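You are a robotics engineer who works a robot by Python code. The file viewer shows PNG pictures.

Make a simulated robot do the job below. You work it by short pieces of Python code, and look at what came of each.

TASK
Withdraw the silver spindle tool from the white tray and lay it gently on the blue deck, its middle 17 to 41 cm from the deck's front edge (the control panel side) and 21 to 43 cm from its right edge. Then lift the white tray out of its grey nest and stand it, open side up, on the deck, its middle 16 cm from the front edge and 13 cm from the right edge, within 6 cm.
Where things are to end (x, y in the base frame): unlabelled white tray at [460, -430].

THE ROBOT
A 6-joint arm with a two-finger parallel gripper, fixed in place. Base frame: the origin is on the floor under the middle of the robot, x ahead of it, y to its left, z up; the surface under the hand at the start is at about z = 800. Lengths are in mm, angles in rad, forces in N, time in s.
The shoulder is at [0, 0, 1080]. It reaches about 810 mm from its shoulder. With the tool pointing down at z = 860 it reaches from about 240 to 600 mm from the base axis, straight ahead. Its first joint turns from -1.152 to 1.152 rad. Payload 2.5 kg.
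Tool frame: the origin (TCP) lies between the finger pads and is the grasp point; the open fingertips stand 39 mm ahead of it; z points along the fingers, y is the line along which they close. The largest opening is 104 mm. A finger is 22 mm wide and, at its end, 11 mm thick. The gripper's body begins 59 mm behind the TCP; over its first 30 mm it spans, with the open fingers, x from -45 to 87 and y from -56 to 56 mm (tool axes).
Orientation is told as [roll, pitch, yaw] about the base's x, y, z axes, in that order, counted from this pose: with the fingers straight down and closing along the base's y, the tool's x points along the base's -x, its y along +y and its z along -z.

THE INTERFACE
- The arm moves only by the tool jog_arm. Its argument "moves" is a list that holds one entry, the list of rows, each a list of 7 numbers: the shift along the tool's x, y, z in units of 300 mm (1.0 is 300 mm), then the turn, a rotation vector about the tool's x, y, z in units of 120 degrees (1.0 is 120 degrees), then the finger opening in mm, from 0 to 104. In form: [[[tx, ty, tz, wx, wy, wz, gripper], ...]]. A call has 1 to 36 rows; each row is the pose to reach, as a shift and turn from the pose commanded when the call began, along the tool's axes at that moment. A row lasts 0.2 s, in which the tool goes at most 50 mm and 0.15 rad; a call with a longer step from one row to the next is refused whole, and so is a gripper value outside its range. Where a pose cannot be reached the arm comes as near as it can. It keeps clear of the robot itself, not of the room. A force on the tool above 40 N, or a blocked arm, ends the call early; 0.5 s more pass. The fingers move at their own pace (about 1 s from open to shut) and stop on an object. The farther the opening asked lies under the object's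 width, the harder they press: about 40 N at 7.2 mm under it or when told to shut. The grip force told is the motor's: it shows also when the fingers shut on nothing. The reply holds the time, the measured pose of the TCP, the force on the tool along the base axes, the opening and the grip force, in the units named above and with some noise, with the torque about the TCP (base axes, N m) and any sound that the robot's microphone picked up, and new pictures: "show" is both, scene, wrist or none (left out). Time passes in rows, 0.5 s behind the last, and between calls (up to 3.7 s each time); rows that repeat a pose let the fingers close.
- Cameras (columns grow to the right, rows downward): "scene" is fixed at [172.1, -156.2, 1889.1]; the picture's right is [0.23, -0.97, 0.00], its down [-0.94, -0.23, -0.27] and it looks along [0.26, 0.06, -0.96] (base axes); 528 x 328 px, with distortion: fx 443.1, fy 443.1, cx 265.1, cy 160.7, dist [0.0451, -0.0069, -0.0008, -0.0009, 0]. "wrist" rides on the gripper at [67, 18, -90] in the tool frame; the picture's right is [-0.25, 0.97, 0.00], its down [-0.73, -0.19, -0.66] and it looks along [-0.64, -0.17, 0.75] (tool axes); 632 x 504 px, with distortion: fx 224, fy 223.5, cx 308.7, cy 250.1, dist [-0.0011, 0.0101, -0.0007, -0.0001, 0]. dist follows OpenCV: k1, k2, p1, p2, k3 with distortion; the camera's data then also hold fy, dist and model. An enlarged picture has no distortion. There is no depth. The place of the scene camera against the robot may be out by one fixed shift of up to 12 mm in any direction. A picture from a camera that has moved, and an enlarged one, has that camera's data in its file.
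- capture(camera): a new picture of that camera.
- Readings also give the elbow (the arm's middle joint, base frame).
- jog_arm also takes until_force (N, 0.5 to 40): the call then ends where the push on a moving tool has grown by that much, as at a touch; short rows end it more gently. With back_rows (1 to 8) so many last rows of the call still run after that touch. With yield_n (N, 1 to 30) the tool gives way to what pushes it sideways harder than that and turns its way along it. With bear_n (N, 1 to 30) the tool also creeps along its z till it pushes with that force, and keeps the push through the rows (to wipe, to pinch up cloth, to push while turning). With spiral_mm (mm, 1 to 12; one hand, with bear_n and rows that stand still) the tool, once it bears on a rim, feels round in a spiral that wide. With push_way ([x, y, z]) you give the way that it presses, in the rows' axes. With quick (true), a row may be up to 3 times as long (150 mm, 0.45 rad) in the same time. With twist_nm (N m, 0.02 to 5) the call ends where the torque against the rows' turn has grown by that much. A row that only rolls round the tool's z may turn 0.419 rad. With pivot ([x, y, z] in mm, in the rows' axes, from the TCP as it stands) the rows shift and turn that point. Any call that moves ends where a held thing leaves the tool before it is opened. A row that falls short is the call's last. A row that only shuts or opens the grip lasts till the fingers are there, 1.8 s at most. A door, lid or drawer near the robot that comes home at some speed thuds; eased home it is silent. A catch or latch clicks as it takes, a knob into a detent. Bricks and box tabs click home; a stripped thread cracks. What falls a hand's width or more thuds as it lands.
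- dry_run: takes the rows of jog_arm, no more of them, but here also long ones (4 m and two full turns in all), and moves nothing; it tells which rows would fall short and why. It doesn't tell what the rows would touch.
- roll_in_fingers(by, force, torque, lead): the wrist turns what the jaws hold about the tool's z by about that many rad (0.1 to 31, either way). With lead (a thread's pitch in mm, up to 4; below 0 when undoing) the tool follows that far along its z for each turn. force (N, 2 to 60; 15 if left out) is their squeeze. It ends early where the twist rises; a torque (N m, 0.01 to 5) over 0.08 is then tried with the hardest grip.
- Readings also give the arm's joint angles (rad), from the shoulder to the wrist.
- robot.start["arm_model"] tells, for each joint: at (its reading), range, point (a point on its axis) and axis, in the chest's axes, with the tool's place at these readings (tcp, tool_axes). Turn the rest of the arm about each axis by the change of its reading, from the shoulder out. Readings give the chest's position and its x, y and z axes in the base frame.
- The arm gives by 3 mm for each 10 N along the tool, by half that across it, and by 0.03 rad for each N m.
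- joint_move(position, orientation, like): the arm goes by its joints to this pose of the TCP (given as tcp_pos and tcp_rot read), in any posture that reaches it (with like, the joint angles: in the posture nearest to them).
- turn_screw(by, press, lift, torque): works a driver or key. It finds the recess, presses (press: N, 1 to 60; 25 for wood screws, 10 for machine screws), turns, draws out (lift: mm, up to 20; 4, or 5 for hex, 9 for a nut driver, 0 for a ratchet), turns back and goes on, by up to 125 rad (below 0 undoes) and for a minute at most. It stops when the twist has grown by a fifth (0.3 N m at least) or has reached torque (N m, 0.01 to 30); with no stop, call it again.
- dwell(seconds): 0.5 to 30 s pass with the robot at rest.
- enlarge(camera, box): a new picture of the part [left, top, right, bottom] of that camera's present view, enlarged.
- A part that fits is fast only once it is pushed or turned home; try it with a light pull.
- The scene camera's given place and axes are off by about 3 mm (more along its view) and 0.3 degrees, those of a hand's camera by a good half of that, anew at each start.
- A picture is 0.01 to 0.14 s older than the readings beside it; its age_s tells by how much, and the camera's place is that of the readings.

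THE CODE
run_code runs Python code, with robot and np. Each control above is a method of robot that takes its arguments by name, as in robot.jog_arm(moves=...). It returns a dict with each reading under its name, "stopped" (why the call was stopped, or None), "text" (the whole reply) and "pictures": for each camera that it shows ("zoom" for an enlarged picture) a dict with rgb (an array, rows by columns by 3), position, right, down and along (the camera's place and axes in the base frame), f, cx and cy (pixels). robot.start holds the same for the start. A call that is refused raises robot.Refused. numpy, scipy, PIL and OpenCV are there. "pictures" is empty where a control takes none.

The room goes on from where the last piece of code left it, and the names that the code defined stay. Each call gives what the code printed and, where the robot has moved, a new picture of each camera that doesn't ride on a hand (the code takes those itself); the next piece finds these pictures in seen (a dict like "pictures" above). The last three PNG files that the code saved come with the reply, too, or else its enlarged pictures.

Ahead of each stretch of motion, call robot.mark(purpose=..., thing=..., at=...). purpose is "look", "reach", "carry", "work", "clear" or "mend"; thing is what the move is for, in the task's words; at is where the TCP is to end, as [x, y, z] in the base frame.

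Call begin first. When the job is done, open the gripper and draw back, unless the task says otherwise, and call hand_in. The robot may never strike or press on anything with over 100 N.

Request:
begin()

```text
The code runs in /workdir/runs/start0.
time_s: 0.0
tcp_pos: [303.2, -184.1, 1214.1]
tcp_rot: [0.002, 0.0, -0.003]
ft_force: [0.2, -0.5, -1.0]
wrist_torque: [-0.01, 0.01, 0.01]
opening: 103.9
grasp_force: 0.1
joint angles: [0.548, 0.178, 0.0, 1.414, -0.599, 1.881, -1.147]
elbow: [75.2, -44.5, 1399.3]
chest position: [-0.6, -0.7, 1079.6]
chest axes: [[1.0, 0.0, 0.0], [0.0, 1.0, 0.0], [0.0, 0.0, 1.0]]
at 0 s; pictures: scene
```

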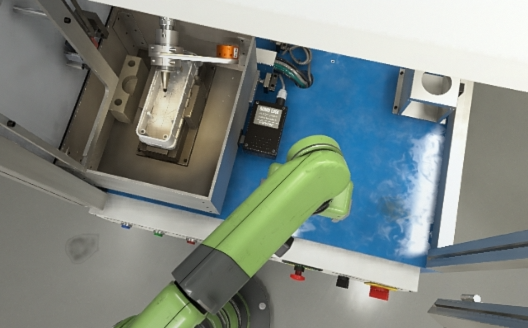

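```python
from PIL import Image
print({k:v for k,v in robot.start.items() if k not in('pictures',)})
r=robot.capture(camera='wrist')
p=r['pictures']['wrist']; print({k:v for k,v in p.items() if k!='rgb'})
W0=p
Image.fromarray(p['rgb']).resize((1264,1008),Image.LANCZOS).save('w0.png')
r=robot.capture(camera='scene')
p=r['pictures']['scene']; print({k:v for k,v in p.items() if k!='rgb'})
S0=p
Image.fromarray(p['rgb']).resize((1584,984),Image.LANCZOS).save('s0.png')
r=robot.enlarge(camera='scene',box=[100,0,260,180])
p=r['pictures']['zoom']; print({k:v for k,v in p.items() if k!='rgb'},p['rgb'].shape)
Z0=p
Image.fromarray(p['rgb']).save('z0.png')
```

```text
{'stopped': None, 'text': 'time_s: 0.0\ntcp_pos: [303.2, -184.1, 1214.1]\ntcp_rot: [0.002, 0.0, -0.003]\nft_force: [0.2, -0.5, -1.0]\nwrist_torque: [-0.01, 0.01, 0.01]\nopening: 103.9\ngrasp_force: 0.1\njoint angles: [0.548, 0.178, 0.0, 1.414, -0.599, 1.881, -1.147]\nelbow: [75.2, -44.5, 1399.3]\nchest position: [-0.6, -0.7, 1079.6]\nchest axes: [[1.0, 0.0, 0.0], [0.0, 1.0, 0.0], [0.0, 0.0, 1.0]]', 'time_s': 0.0, 'tcp_pos': [303.2, -184.1, 1214.1], 'tcp_rot': [0.002, 0.0, -0.003], 'ft_force': [0.2, -0.5, -1.0], 'wrist_torque': [-0.01, 0.01, 0.01], 'opening': 103.9, 'grasp_force': 0.1, 'joint angles': [0.548, 0.178, 0.0, 1.414, -0.599, 1.881, -1.147], 'elbow': [75.2, -44.5, 1399.3], 'chest position': [-0.6, -0.7, 1079.6], 'chest axes': [[1.0, 0.0, 0.0], [0.0, 1.0, 0.0], [0.0, 0.0, 1.0]], 'arm_model': {'at': [0.54734, 0.17767, 0.0, 1.41424, -0.59935, 1.88234, -1.14738], 'range': [[-1.11701, 1.11701], [-1.46608, 2.05949], [0.0, 0.0], [0.03491, 2.56563], [-2.86234, 2.86234], [-2.86234, 2.86234], [-3.00197, 3.00197]], 'point': [[0.0, 0.0, -115.0], [0.0, 0.0, 0.0], [14.9, -9.1, 97.4], [72.8, -44.4, 320.0], [147.1, -89.6, 345.5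], [303.8, -185.2, 341.6], [303.9, -185.0, 277.6]], 'axis': [[0.0, 0.0, -1.0], [0.5204, 0.8539, 0.0], [0.0, 0.0, 0.0], [0.5204, 0.8539, 0.0], [0.8537, -0.5203, -0.0211], [0.7903, 0.3557, -0.4989], [0.0005, 0.0023, -1.0]], 'slides': [False, False, False, False, False, False, False], 'tcp': [303.9, -184.7, 133.1], 'tool_axes': [[-1.0, 0.0016, -0.0005], [0.0016, 1.0, 0.0023], [0.0005, 0.0023, -1.0]]}}
{'position': array([ 237.1, -167.3, 1303.2]), 'right': array([0.2548, 0.967 , 0.0016]), 'down': array([ 0.7293, -0.1933,  0.6563]), 'along': array([ 0.6349, -0.1661, -0.7545]), 'f': 224.0, 'cx': 308.7, 'cy': 250.1, 'fy': 223.5, 'dist': array([-0.0011,  0.0101, -0.0007, -0.0001,  0.    ]), 'model': 'radial', 'age_s': 0.085}
{'position': array([ 172.1, -156.2, 1889.1]), 'right': array([ 0.2338, -0.9723,  0.    ]), 'down': array([-0.9371, -0.2253, -0.2667]), 'along': array([ 0.2594,  0.0624, -0.9638]), 'f': 443.1, 'cx': 265.1, 'cy': 160.7, 'fy': 443.1, 'dist': array([ 0.0451, -0.0069, -0.0008, -0.0009,  0.    ]), 'model': 'radial', 'age_s': 0.1}
{'position': array([ 172.1, -156.2, 1889.1]), 'right': array([ 0.2338, -0.9723,  0.    ]), 'down': array([-0.9371, -0.2253, -0.2667]), 'along': array([ 0.2594,  0.0624, -0.9638]), 'f': 812.9, 'cx': 418.9, 'cy': 292.9, 'age_s': 0.1} (328, 528, 3)
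at 0 s; pictures: w0.png, s0.png, z0.png
```

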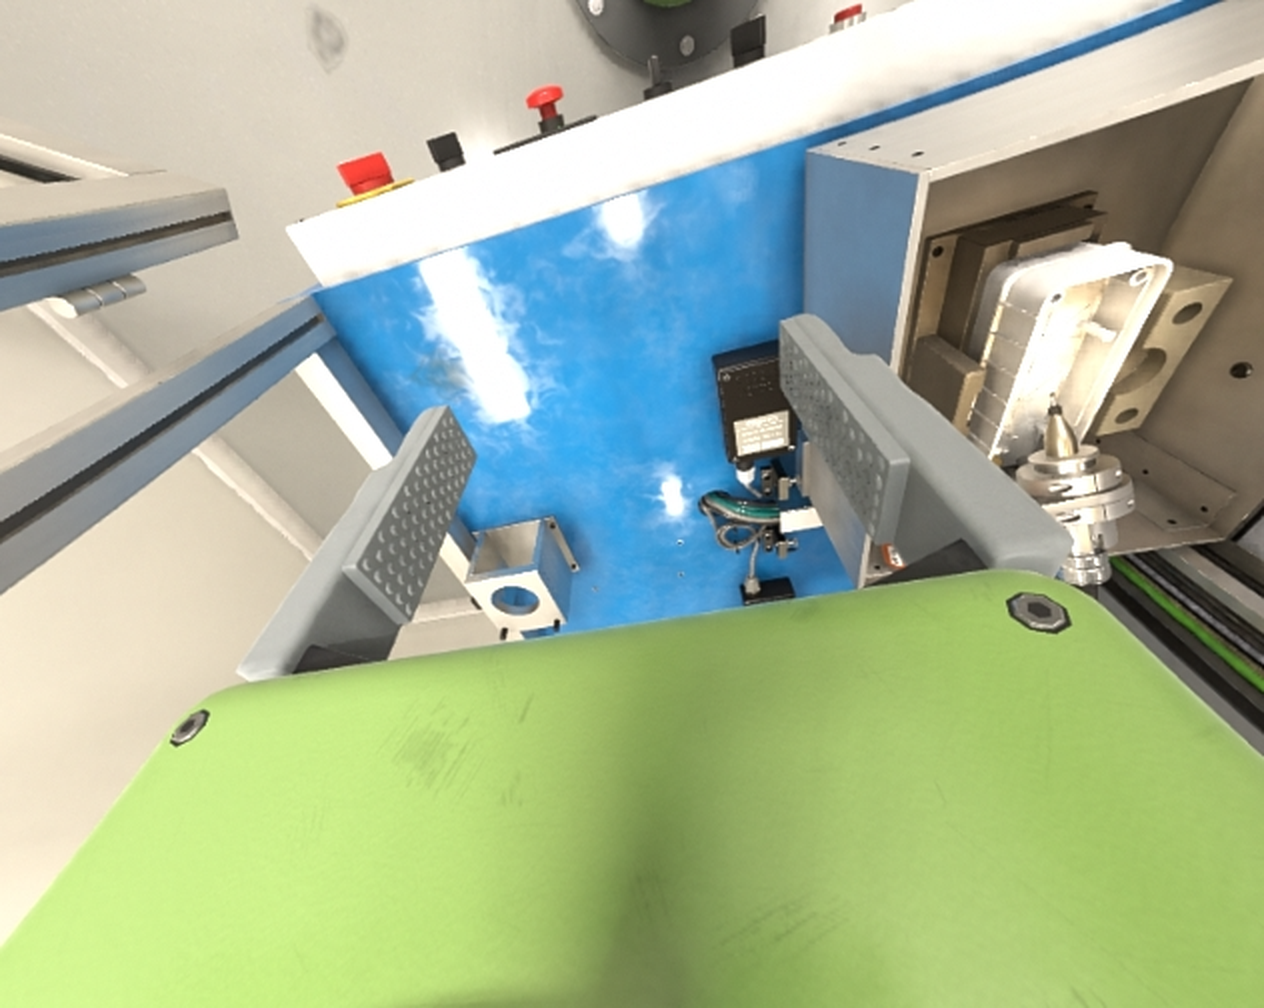

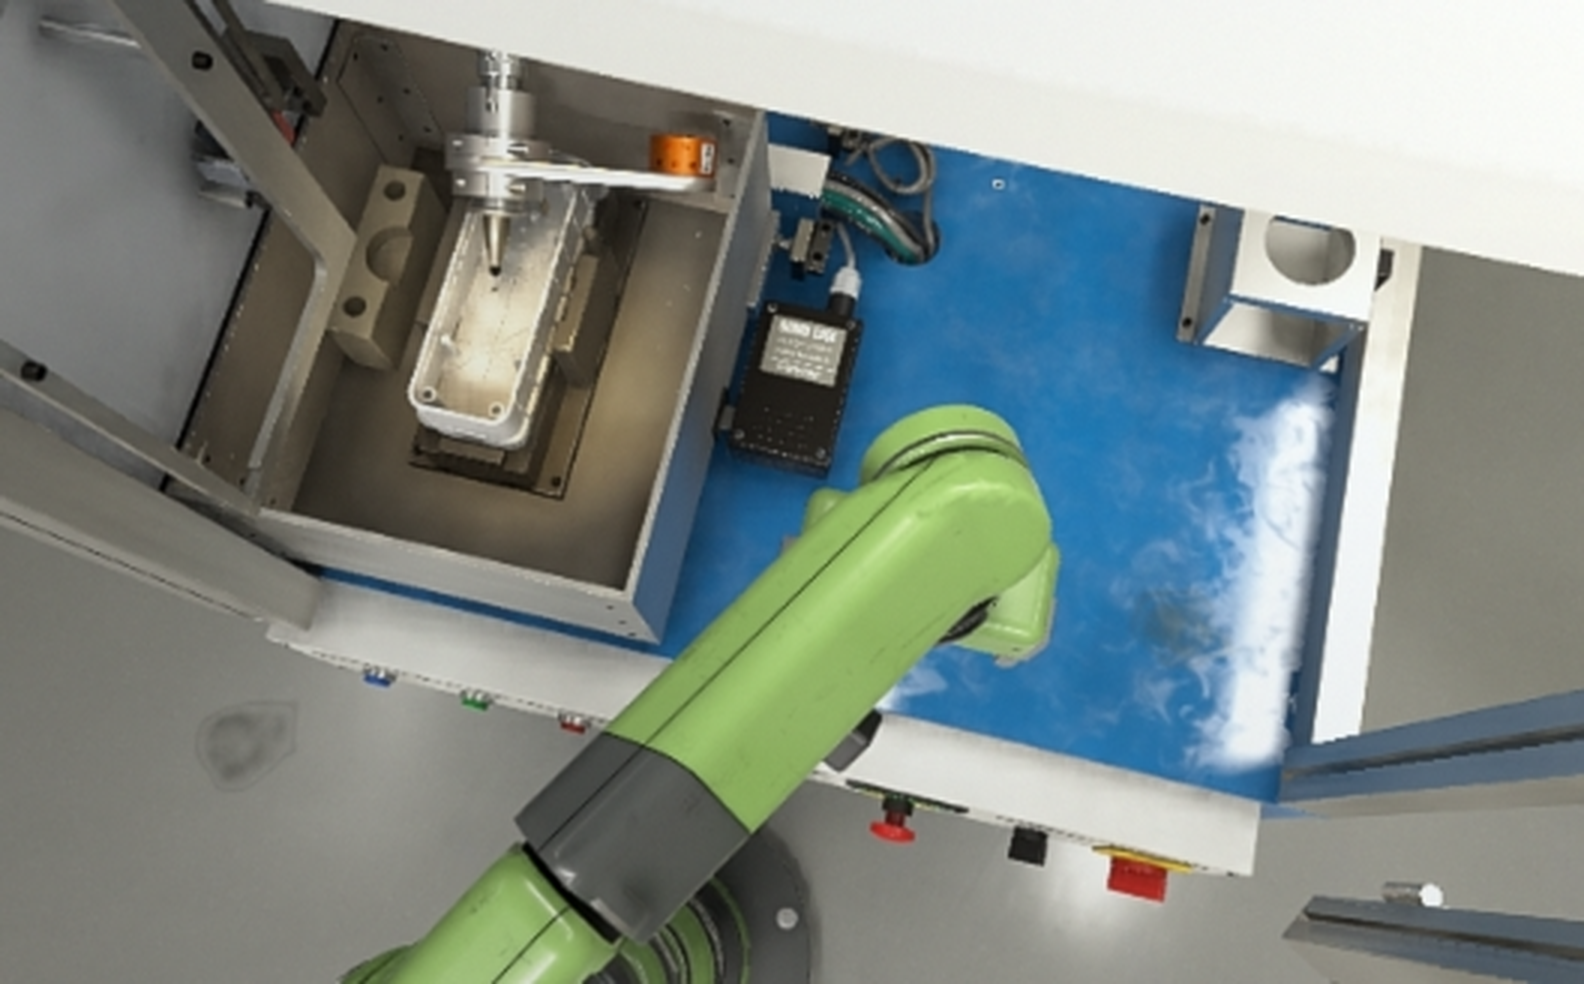

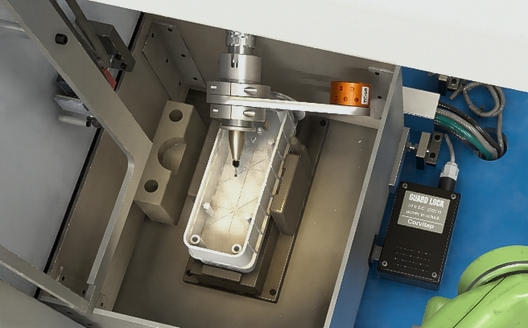

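```python
def zoom(cam,box,name,scale=2):
    r=robot.enlarge(camera=cam,box=box)
    p=r['pictures']['zoom']
    im=Image.fromarray(p['rgb']); im=im.resize((im.width*scale,im.height*scale),Image.LANCZOS); im.save(name)
    print(name,p['rgb'].shape,p['f'],p['cx'],p['cy'])
    return p
Za=zoom('scene',[130,5,250,85],'za.png',3)
Zb=zoom('scene',[110,75,240,170],'zb.png',3)
Zc=zoom('wrist',[430,90,632,310],'zc.png',2)
```

```text
za.png (328, 528, 3) 1830.2 571.9 639.1
zb.png (328, 528, 3) 1534.9 574.2 296.1
zc.png (504, 632, 3) 514.8 -95.4 366.1
at 0 s; pictures: za.png, zb.png, zc.png
```

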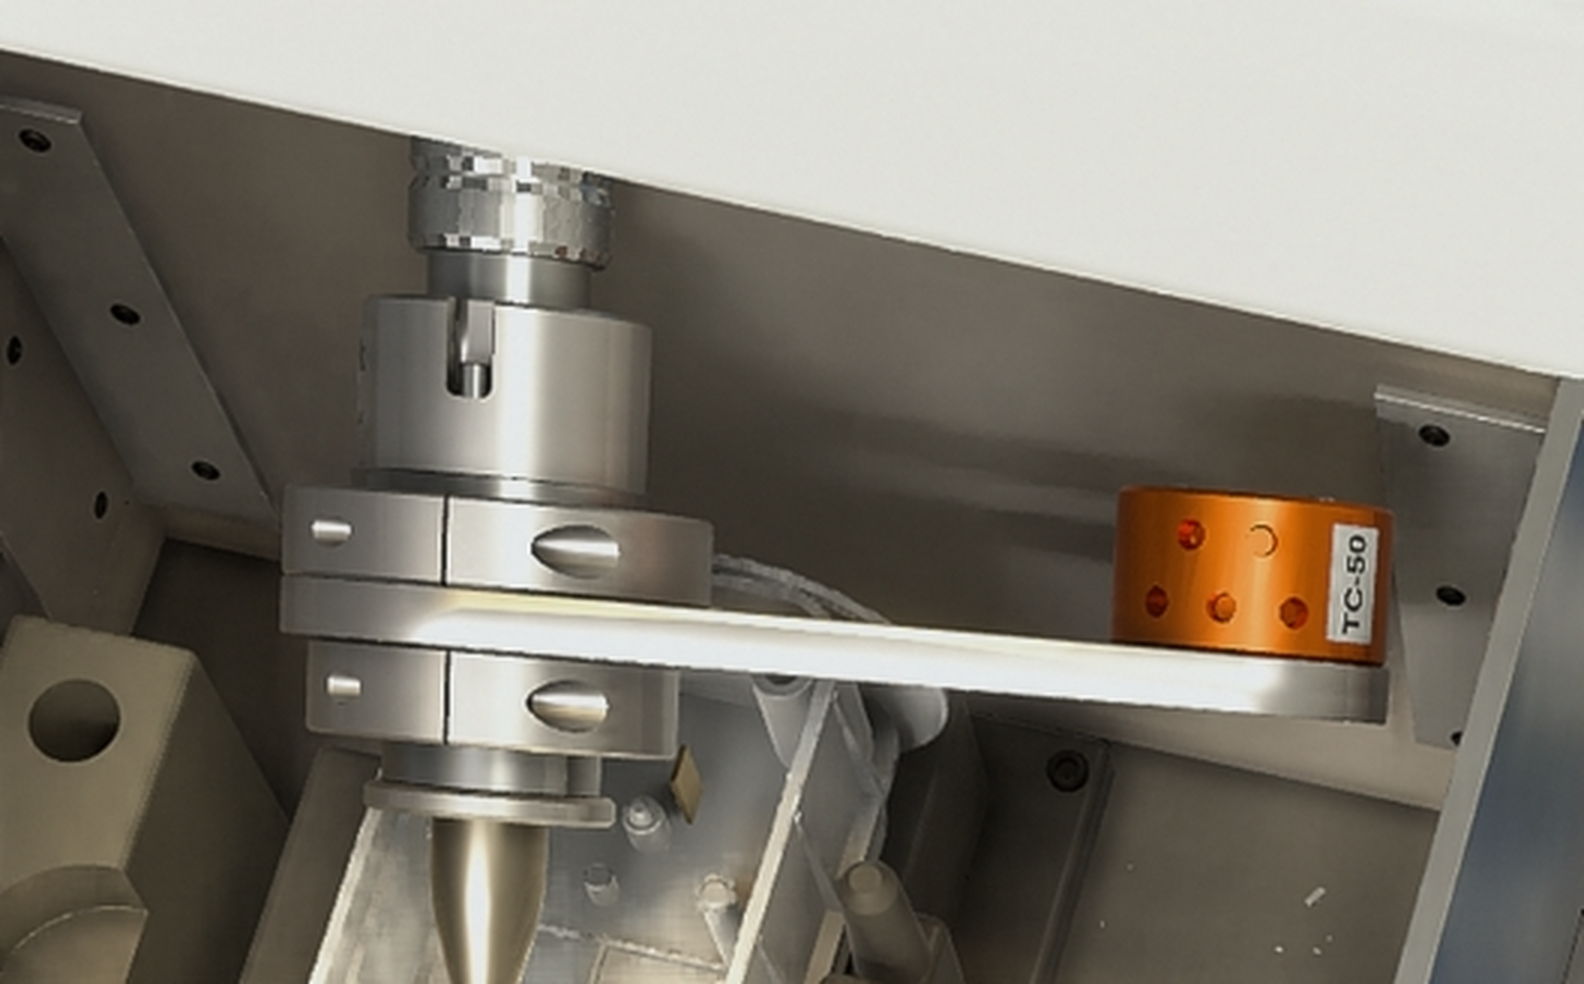

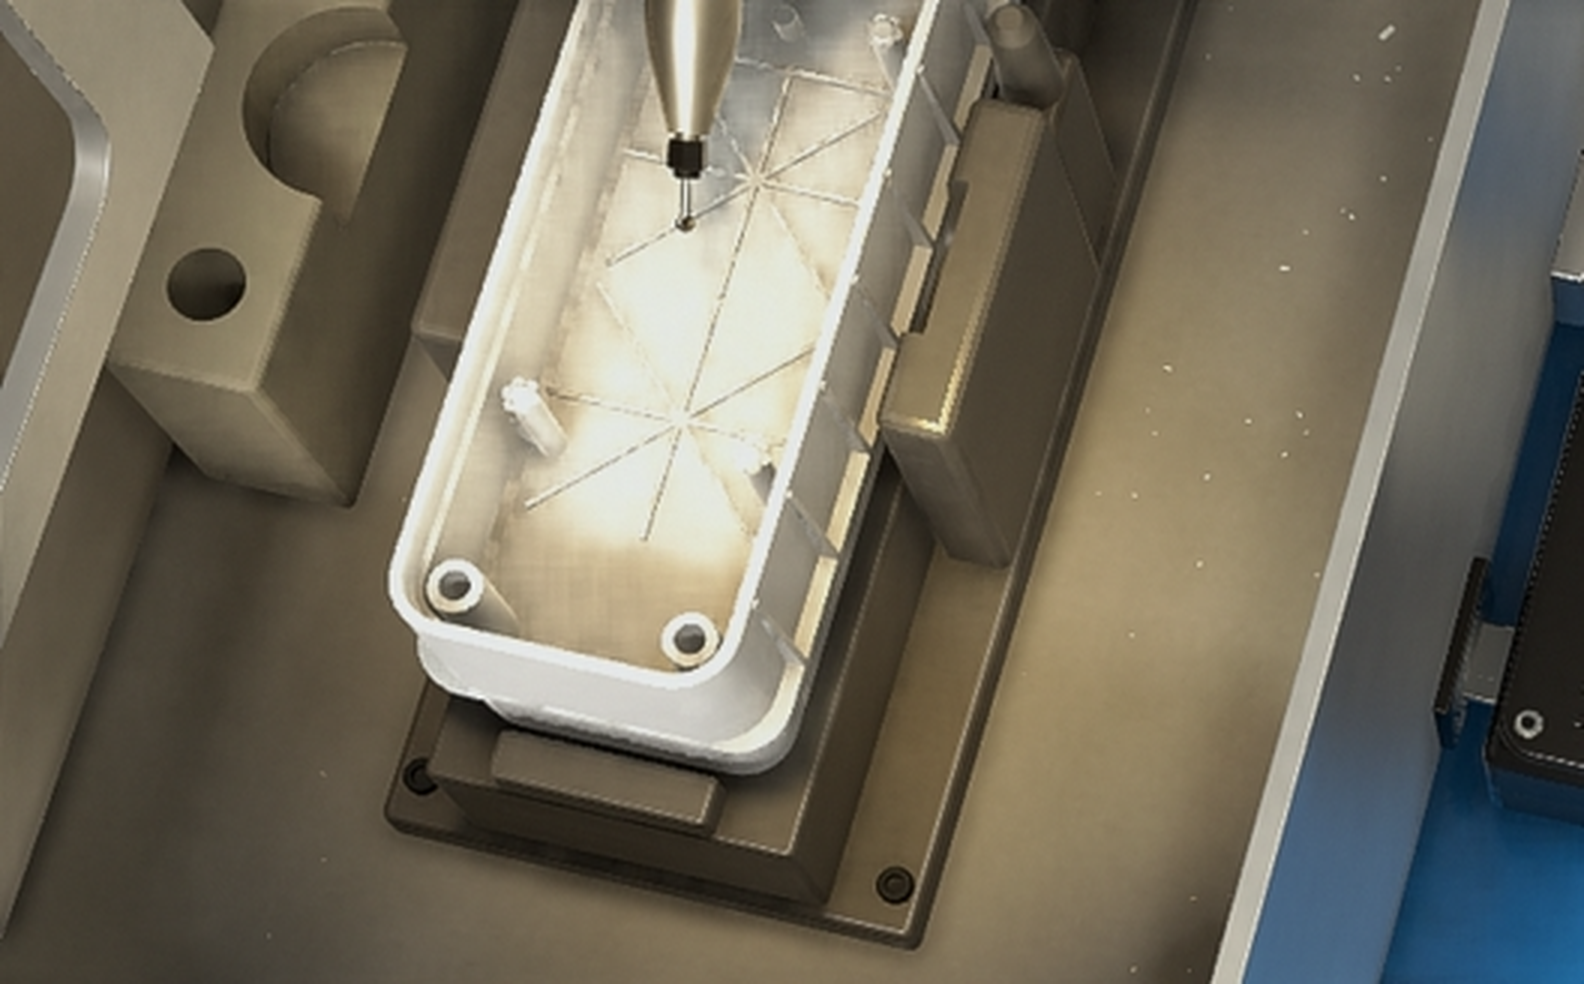

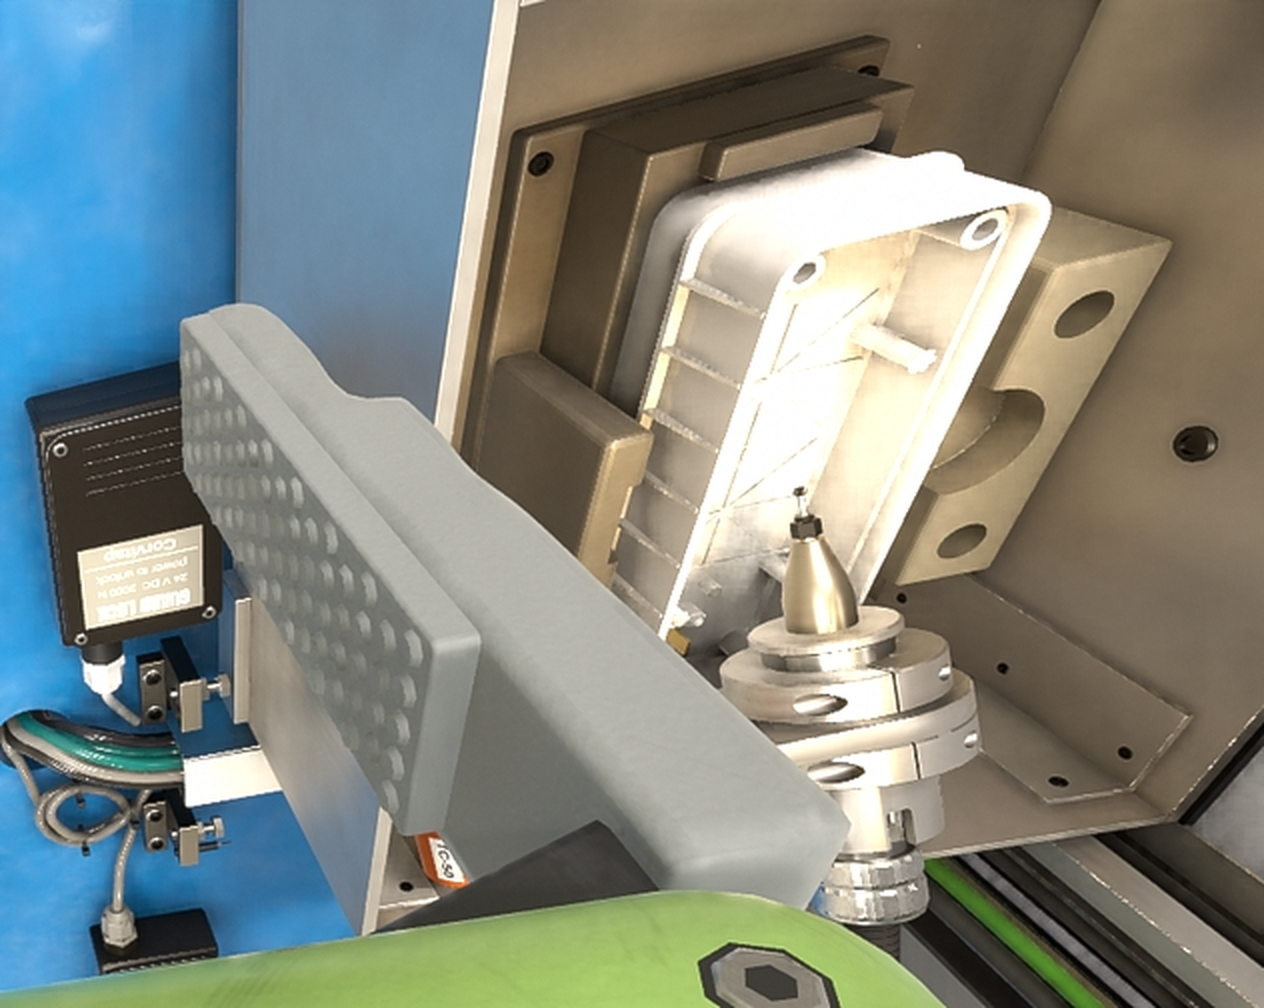

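```python
import cv2
np.set_printoptions(precision=1,suppress=True)
def ray(p,u,v,s=1):
    u=(u+0.5)/s-0.5; v=(v+0.5)/s-0.5
    if 'dist' in p and p['dist'] is not None:
        K=np.array([[p['f'],0,p['cx']],[0,p.get('fy',p['f']),p['cy']],[0,0,1]])
        x,y=cv2.undistortPoints(np.array([[[u,v]]],float),K,np.array(p['dist'],float))[0,0]
    else:
        x=(u-p['cx'])/p['f']; y=(v-p['cy'])/p['f']
    d=np.array(p['along'])+x*np.array(p['right'])+y*np.array(p['down'])
    return np.array(p['position'],float),d/np.linalg.norm(d)
def tri(*rays):
    A=np.zeros((3,3));b=np.zeros(3)
    for o,d in rays:
        M=np.eye(3)-np.outer(d,d);A+=M;b+=M@o
    X=np.linalg.solve(A,b)
    e=[np.linalg.norm(np.cross(X-o,d)) for o,d in rays]
    return X,np.array(e)
def atz(r,z):
    o,d=r; return o+d*(z-o[2])/d[2]
def proj(p,X,s=1):
    X=np.array(X,float)-np.array(p['position'])
    x=X@p['right']/(X@p['along']); y=X@p['down']/(X@p['along'])
    if 'dist' in p and p['dist'] is not None:
        k1,k2,p1,p2,k3=p['dist']; r2=x*x+y*y; g=1+k1*r2+k2*r2*r2+k3*r2**3
        x,y=x*g+2*p1*x*y+p2*(r2+2*x*x), y*g+p1*(r2+2*y*y)+2*p2*x*y
    u=p['f']*x+p['cx']; v=p.get('fy',p['f'])*y+p['cy']
    return np.stack([(u+.5)*s-.5,(v+.5)*s-.5],-1)
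pts={'tip':((Zb,686,223,3),(Zc,800,491,2)),
'nut':((Zb,686,158,3),(Zc,806,527,2)),
'bossR':((Zb,690,638,3),(Zc,806,272,2)),
'bossL':((Zb,455,586,3),(Zc,984,230,2)),
'screwR':((Zb,895,885,3),(Zc,540,163,2)),
'screwL':((Zb,420,776,3),(Zc,868,72,2)),
'blockhole':((Zb,207,285,3),(Zc,1084,313,2)),
'post':((Zb,520,393,3),(Zc,925,360,2)),
'label':((Za,1355,585,3),(Zc,445,860,2)),
'boxcorner':((S0,632,598,3),(W0,925,175,2)),
'boxcornerlow':((S0,660,643,3),(W0,806,150,2)),
'deckcornerFR':((S0,1262,802,3),(W0,322,287,2)),
'panelcornerFR':((S0,1252,877,3),(W0,287,228,2)),
'deckhole':((S0,998,184,3),(W0,680,542,2)),
'sidecornertop':((Zb,945,430,3),(Zc,607,440,2)),
}
for k,(a,b) in pts.items():
    print(k,*tri(ray(*a),ray(*b)))
```

```text
tip [529.6 169.5 926.8] [1.8 1.8]
nut [542.4 171.4 934.1] [2.2 2.2]
bossR [434.5 139.6 928.6] [1.4 1.4]
bossL [434.5 193.7 928.1] [1.7 1.7]
screwR [417.2 108.9 812. ] [1.3 1.3]
screwL [415.2 229.  814.6] [0.4 0.4]
blockhole [504.1 289.3 883.8] [1.5 1.5]
post [480.8 193.5 928.2] [1.3 1.3]
label [643.4  22.5 992.7] [2.3 2.3]
boxcorner [308.   -8.4 993.9] [0.2 0.2]
boxcornerlow [309.4  -5.3 775. ] [0.1 0.1]
deckcornerFR [ 296.5 -509.2  789.2] [1.3 1.3]
panelcornerFR [ 240.1 -513.9  775.9] [0.4 0.4]
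deckhole [ 788.6 -201.3  784.8] [3.3 3.3]
sidecornertop [503.1 105.8 901.7] [1.1 1.1]
at 0 s; pictures: none, as the robot has not moved
```

```python
Zd=zoom('wrist',[490,190,600,310],'zd.png',2)
Ze=zoom('scene',[140,40,228,95],'ze.png',3)
Zf=zoom('scene',[0,0,140,120],'zf.png',3)
for uv in [(270,0),(770,110),(1584,275)]:
    print([atz(ray(S0,*uv,3),z) for z in (800,1000,1200,1400,1600,1700)])
```

```text
zd.png (504, 632, 3) 943.0 -662.7 251.9
ze.png (328, 528, 3) 2649.4 746.2 718.7
zf.png (328, 528, 3) 1222.2 743.8 438.5
[array([804.3, 499.6, 800. ]), array([ 688.2,  379.1, 1000. ]), array([ 572.1,  258.7, 1200. ]), array([ 456. ,  138.3, 1400. ]), array([ 339.9,   17.9, 1600. ]), array([ 281.9,  -42.3, 1700. ])]
[array([805. ,  20.7, 800. ]), array([ 688.7,  -11.8, 1000. ]), array([ 572.5,  -44.3, 1200. ]), array([ 456.3,  -76.7, 1400. ]), array([ 340.1, -109.2, 1600. ]), array([ 282. , -125.5, 1700. ])]
[array([ 809.8, -712.1,  800. ]), array([ 692.7, -610. , 1000. ]), array([ 575.6, -507.9, 1200. ]), array([ 458.5, -405.9, 1400. ]), array([ 341.4, -303.8, 1600. ]), array([ 282.8, -252.7, 1700. ])]
at 0 s; pictures: zd.png, ze.png, zf.png
```

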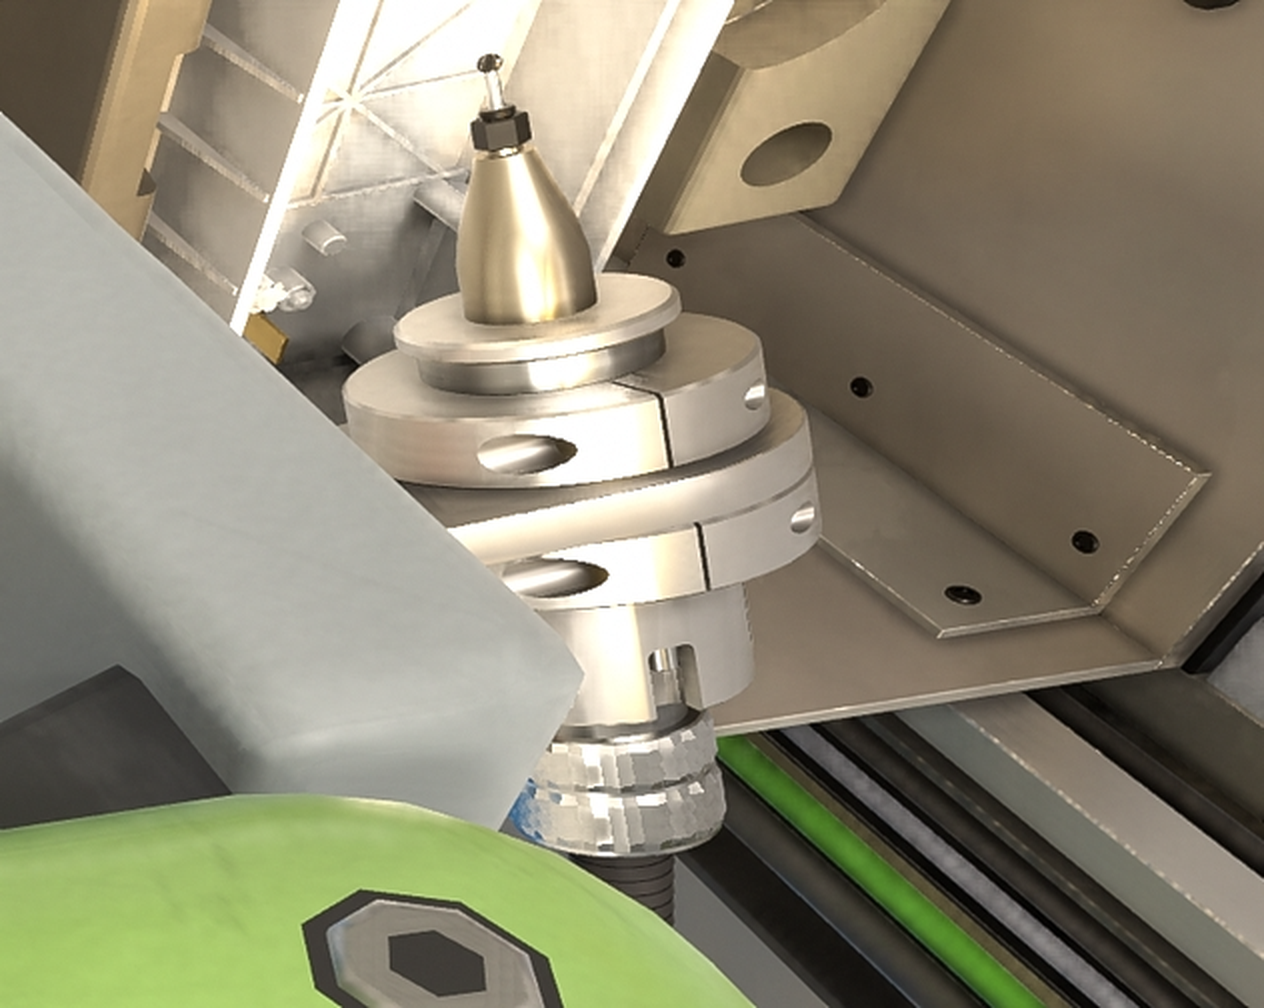

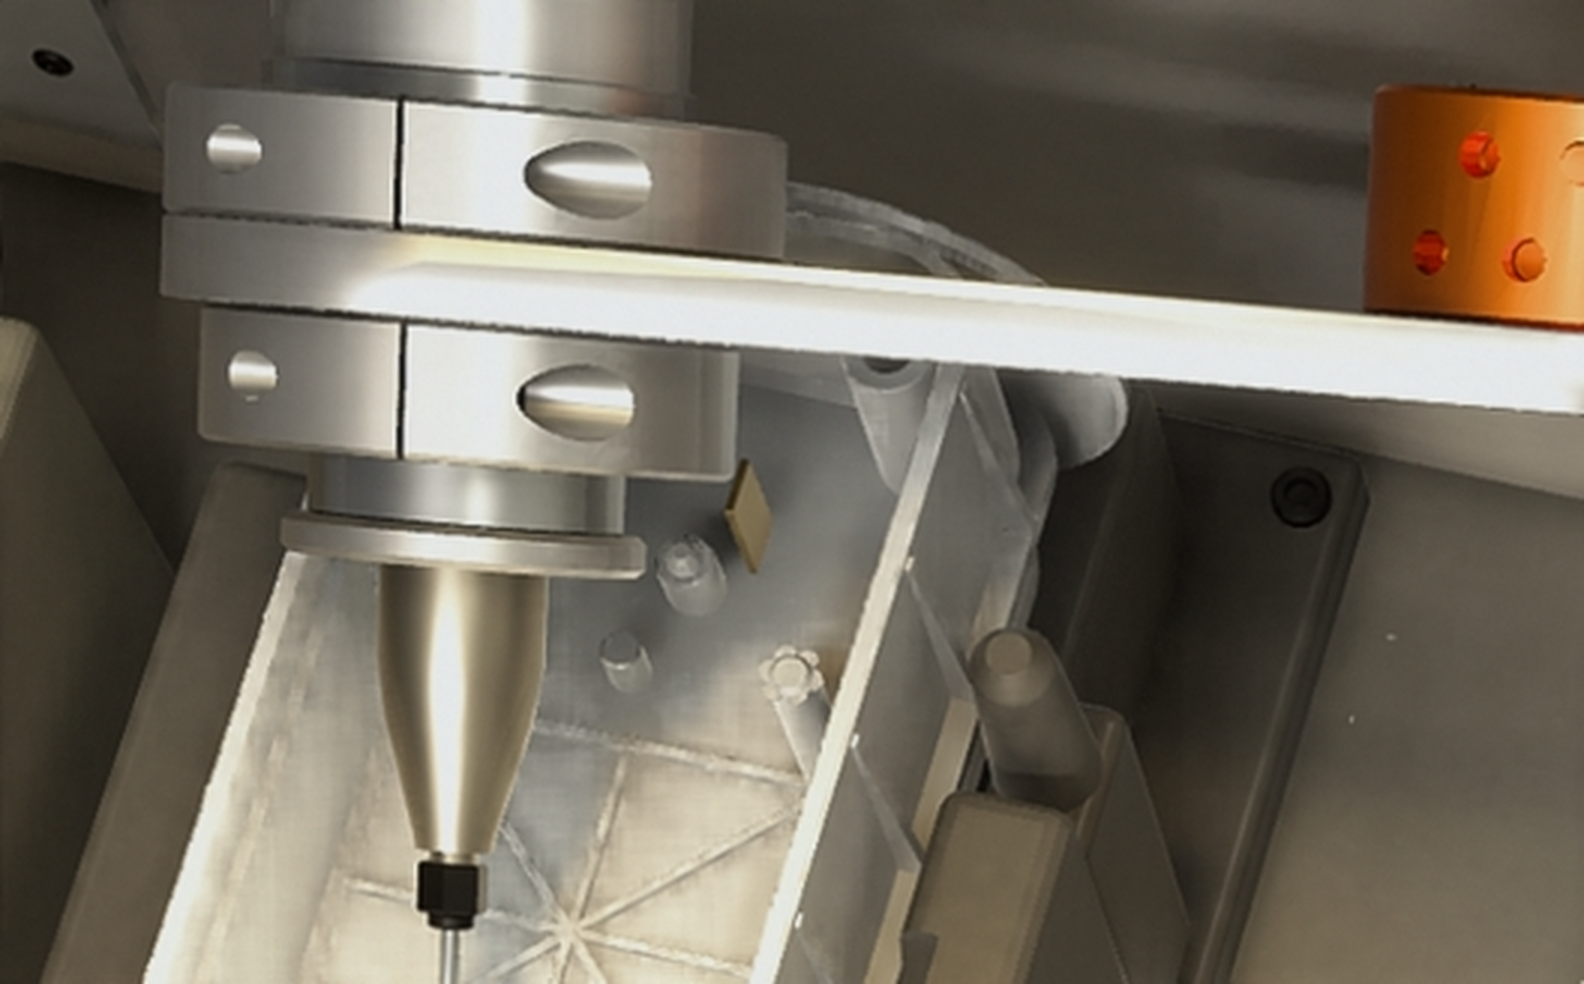

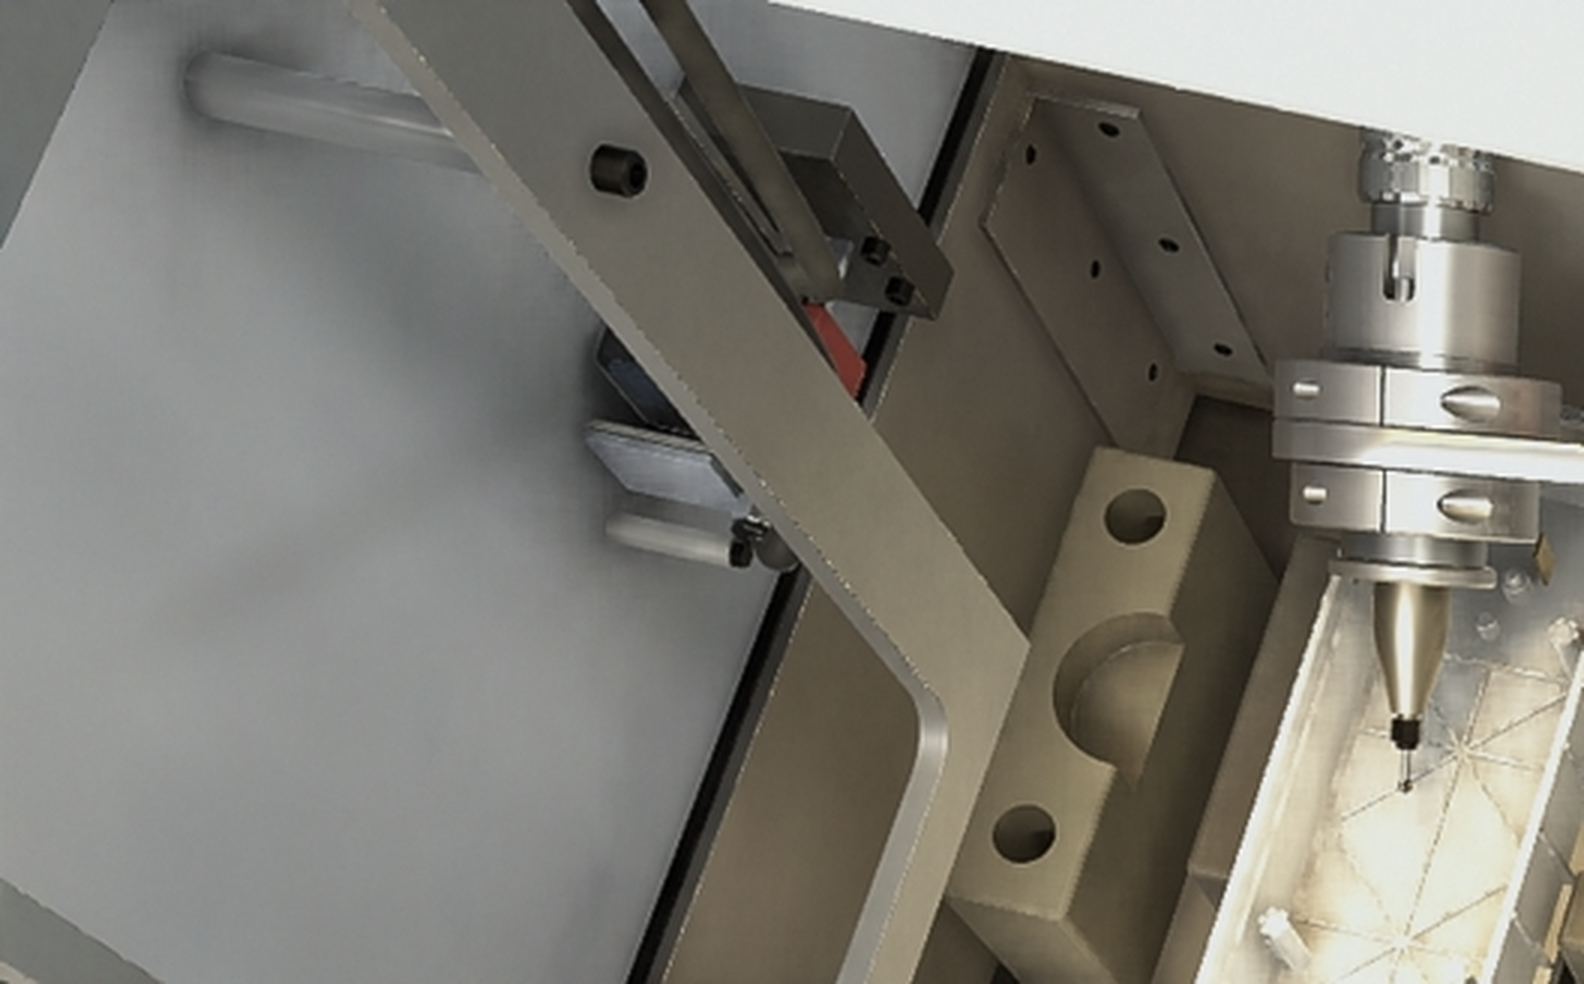

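```python
pts={'tip':((Zb,686,223,3),(Zd,489,63,2)),
'nut':((Ze,451,886,3),(Zd,501,131,2)),
'conebase':((Ze,462,565,3),(Zd,535,311,2)),
'slit1front':((Ze,401,458,3),(Zd,660,396,2)),
'slit1back':((Ze,404,322,3),(Zd,672,467,2)),
'slit2front':((Ze,397,229,3),(Zd,699,524,2)),
'slit2back':((Ze,401,98,3),(Zd,708,590,2)),
'hole1':((Ze,253,372,3),(Zd,755,395,2)),
'hole2':((Ze,234,148,3),(Zd,803,517,2)),
'bighole1':((Ze,577,402,3),(Zd,526,454,2)),
'slotend':((Za,469,399,3),(Zd,670,646,2)),
'slotback':((Za,471,298,3),(Zd,678,713,2)),
'brackhole_top':((Zf,1108,128,3),(Zd,962,595,2)),
'brackhole_left':((Zf,1030,153,3),(Zd,1085,542,2)),
'brackhole_left2':((Zf,1095,268,3),(Zd,861,386,2)),
'boxcornerBL':((Zf,1005,58,3),(Zd,1168,660,2)),
'blockhole2':((Zf,1135,516,3),(Zd,786,153,2)),
'star':((Ze,568,930,3),(Zd,345,102,2)),
'postR':((Ze,790,672,3),(Zd,268,296,2)),
}
P={}
for k,(a,b) in pts.items():
    X,e=tri(ray(*a),ray(*b));P[k]=X;print(k,X,e)
```

```text
tip [529.6 169.2 927.3] [1.9 1.9]
nut [543.4 171.4 934.4] [2. 2.]
conebase [578.4 175.4 956.4] [2.2 2.2]
slit1front [575.6 174.8 990.9] [2.1 2.1]
slit1back [590.2 177.3 998. ] [2. 2.]
slit2front [ 597.5  177.9 1008.2] [2.2 2.2]
slit2back [ 611.7  180.3 1014.6] [2.1 2.1]
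hole1 [584.1 197.6 987.6] [2. 2.]
hole2 [ 605.1  202.3 1004.8] [2.1 2.1]
bighole1 [589.5 156.5 987.9] [2.2 2.2]
slotend [ 632.7  183.  1011.7] [2.2 2.2]
slotback [ 649.   186.3 1017.9] [2.2 2.2]
brackhole_top [689.9 297.4 968.1] [2.4 2.4]
brackhole_left [676.8 316.6 968.3] [2.3 2.3]
brackhole_left2 [677.4 316.9 906.5] [2. 2.]
boxcornerBL [690.3 318.9 994.6] [3.3 3.3]
blockhole2 [610.9 289.5 884.3] [1.9 1.9]
star [555.7 166.7 897. ] [2.4 2.4]
postR [585.3 139.  928.2] [1.7 1.7]
at 0 s; pictures: none, as the robot has not moved
```

```python
from scipy.spatial.transform import Rotation as Rot, Slerp
from scipy.optimize import least_squares
AM=robot.start['arm_model']; CH=np.array([0,0,1080.])
R0=np.diag([-1.,1,-1])
def rpy2R(r): return Rot.from_euler('xyz',r).as_matrix()@R0
def R2rpy(R): return Rot.from_matrix(R@R0).as_euler('xyz')
def fk(q):
    Rr=np.eye(3);t=np.zeros(3);pts=[]
    for i in range(7):
        a=np.array(AM['axis'][i]);p=np.array(AM['point'][i])
        pts.append(Rr@p+t+CH)
        if np.linalg.norm(a)<.5: continue
        Ri=Rot.from_rotvec(a/np.linalg.norm(a)*(q[i]-AM['at'][i])).as_matrix()
        t=Rr@(p-Ri@p)+t;Rr=Rr@Ri
    return Rr@np.array(AM['tcp'])+t+CH,Rr@np.array(AM['tool_axes']).T,np.array(pts)
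idx=[0,1,3,4,5,6]
lo=np.array(AM['range'])[idx,0];hi=np.array(AM['range'])[idx,1]
def ik(p,R,q0):
    def f(x):
        q=np.zeros(7);q[idx]=x;a,b,_=fk(q)
        return np.r_[a-p,300*Rot.from_matrix(b@R.T).as_rotvec()]
    s=least_squares(f,np.clip(np.array(q0)[idx],lo+1e-4,hi-1e-4),bounds=(lo,hi))
    q=np.zeros(7);q[idx]=s.x
    return q,np.linalg.norm(s.fun)
# fit spindle axis from silhouette tangents: (pic,u,v,scale,radius key)
sil=[(Ze,203,375,3,0),(Ze,737,415,3,0),(Zd,345,410,2,0),(Zd,768,390,2,0),
     (Ze,165,150,3,1),(Ze,786,200,3,1),(Zd,815,480,2,1),
     (Ze,282,530,3,2),(Ze,645,557,3,2),(Zd,394,340,2,2),(Zd,680,303,2,2),
     (Ze,380,580,3,3),(Ze,548,590,3,3),(Zd,462,300,2,3),(Zd,596,285,2,3),
     (Za,364,330,3,4),(Za,652,350,3,4),(Zd,752,660,2,4),
     (Za,410,215,3,5),(Za,612,230,3,5),(Zd,724,800,2,5),
     (Ze,416,885,3,6),(Ze,487,888,3,6),(Zd,472,135,2,6),(Zd,530,127,2,6)]
tips=[ray(Zb,686,223,3),ray(Zd,489,63,2)]
def axv(az,el): return np.array([np.cos(el)*np.cos(az),np.cos(el)*np.sin(az),np.sin(el)])
def f(x):
    T=x[:3];a=axv(*x[3:5]);r=[]
    sh=x[12:15]
    for p,u,v,s,k in sil:
        o,d=ray(p,u,v,s)
        if o[2]>1800:o=o+sh
        n=np.cross(a,d);n/=np.linalg.norm(n);r.append(abs((T-o)@n)-x[5+k])
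    for o,d in tips:
        if o[2]>1800:o=o+sh
        r+=list(np.cross(T-o,d))
    return np.r_[r,sh*0.03]
s=least_squares(f,[529.6,169.2,927.3,.15,.52,33,38,22,10,26,18,4,0,0,0])
print(np.round(s.x,3).tolist(),s.fun)
TIP=s.x[:3];AX=axv(*s.x[3:5]);SH=s.x[12:15];print(AX.tolist())
for k in P: 
    d=P[k]-TIP; print(k,round(d@AX,1),round(np.linalg.norm(d-(d@AX)*AX),1))
Zg=zoom('wrist',[420,250,480,300],'zg.png',2)
Zh=zoom('scene',[190,25,278,80],'zh.png',3)
```

```text
[526.751, 163.176, 933.016, 0.144, 0.469, 33.422, 38.502, 22.784, 10.587, 25.675, 18.027, 4.514, 1.112, -5.093, -0.511] [-0.2  0.1  0.1  0.1  0.1  0.  -0.2  0.1 -0.1  0.1 -0.1 -0.1  0.  -0.1
  0.1 -0.1  0.2 -0.1  0.1 -0.2  0.1  0.1 -0.2 -0.   0.1 -0.1 -0.  -0.
 -0.   0.  -0.   0.  -0.2 -0. ]
[0.8828909396543183, 0.12823237239310833, 0.4517300602647006]
tip 0.7 8.8
nut 16.4 8.9
conebase 57.7 5.5
slit1front 70.7 29.4
slit1back 87.2 29.1
slit2front 98.3 34.7
slit2back 114.0 34.0
hole1 79.7 33.2
hole2 106.6 38.1
bighole1 79.3 26.5
slotend 131.7 22.0
slotback 149.3 20.2
brackhole_top 177.1 120.4
brackhole_left 168.1 138.1
brackhole_left2 140.7 165.0
boxcornerBL 192.2 133.6
blockhole2 68.5 144.0
star 9.7 45.3
postR 46.4 43.4
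zg.png (504, 632, 3) 2254.5 -1103.8 0.7
zh.png (328, 528, 3) 2665.4 450.1 811.9
at 0 s; pictures: zg.png, zh.png
```

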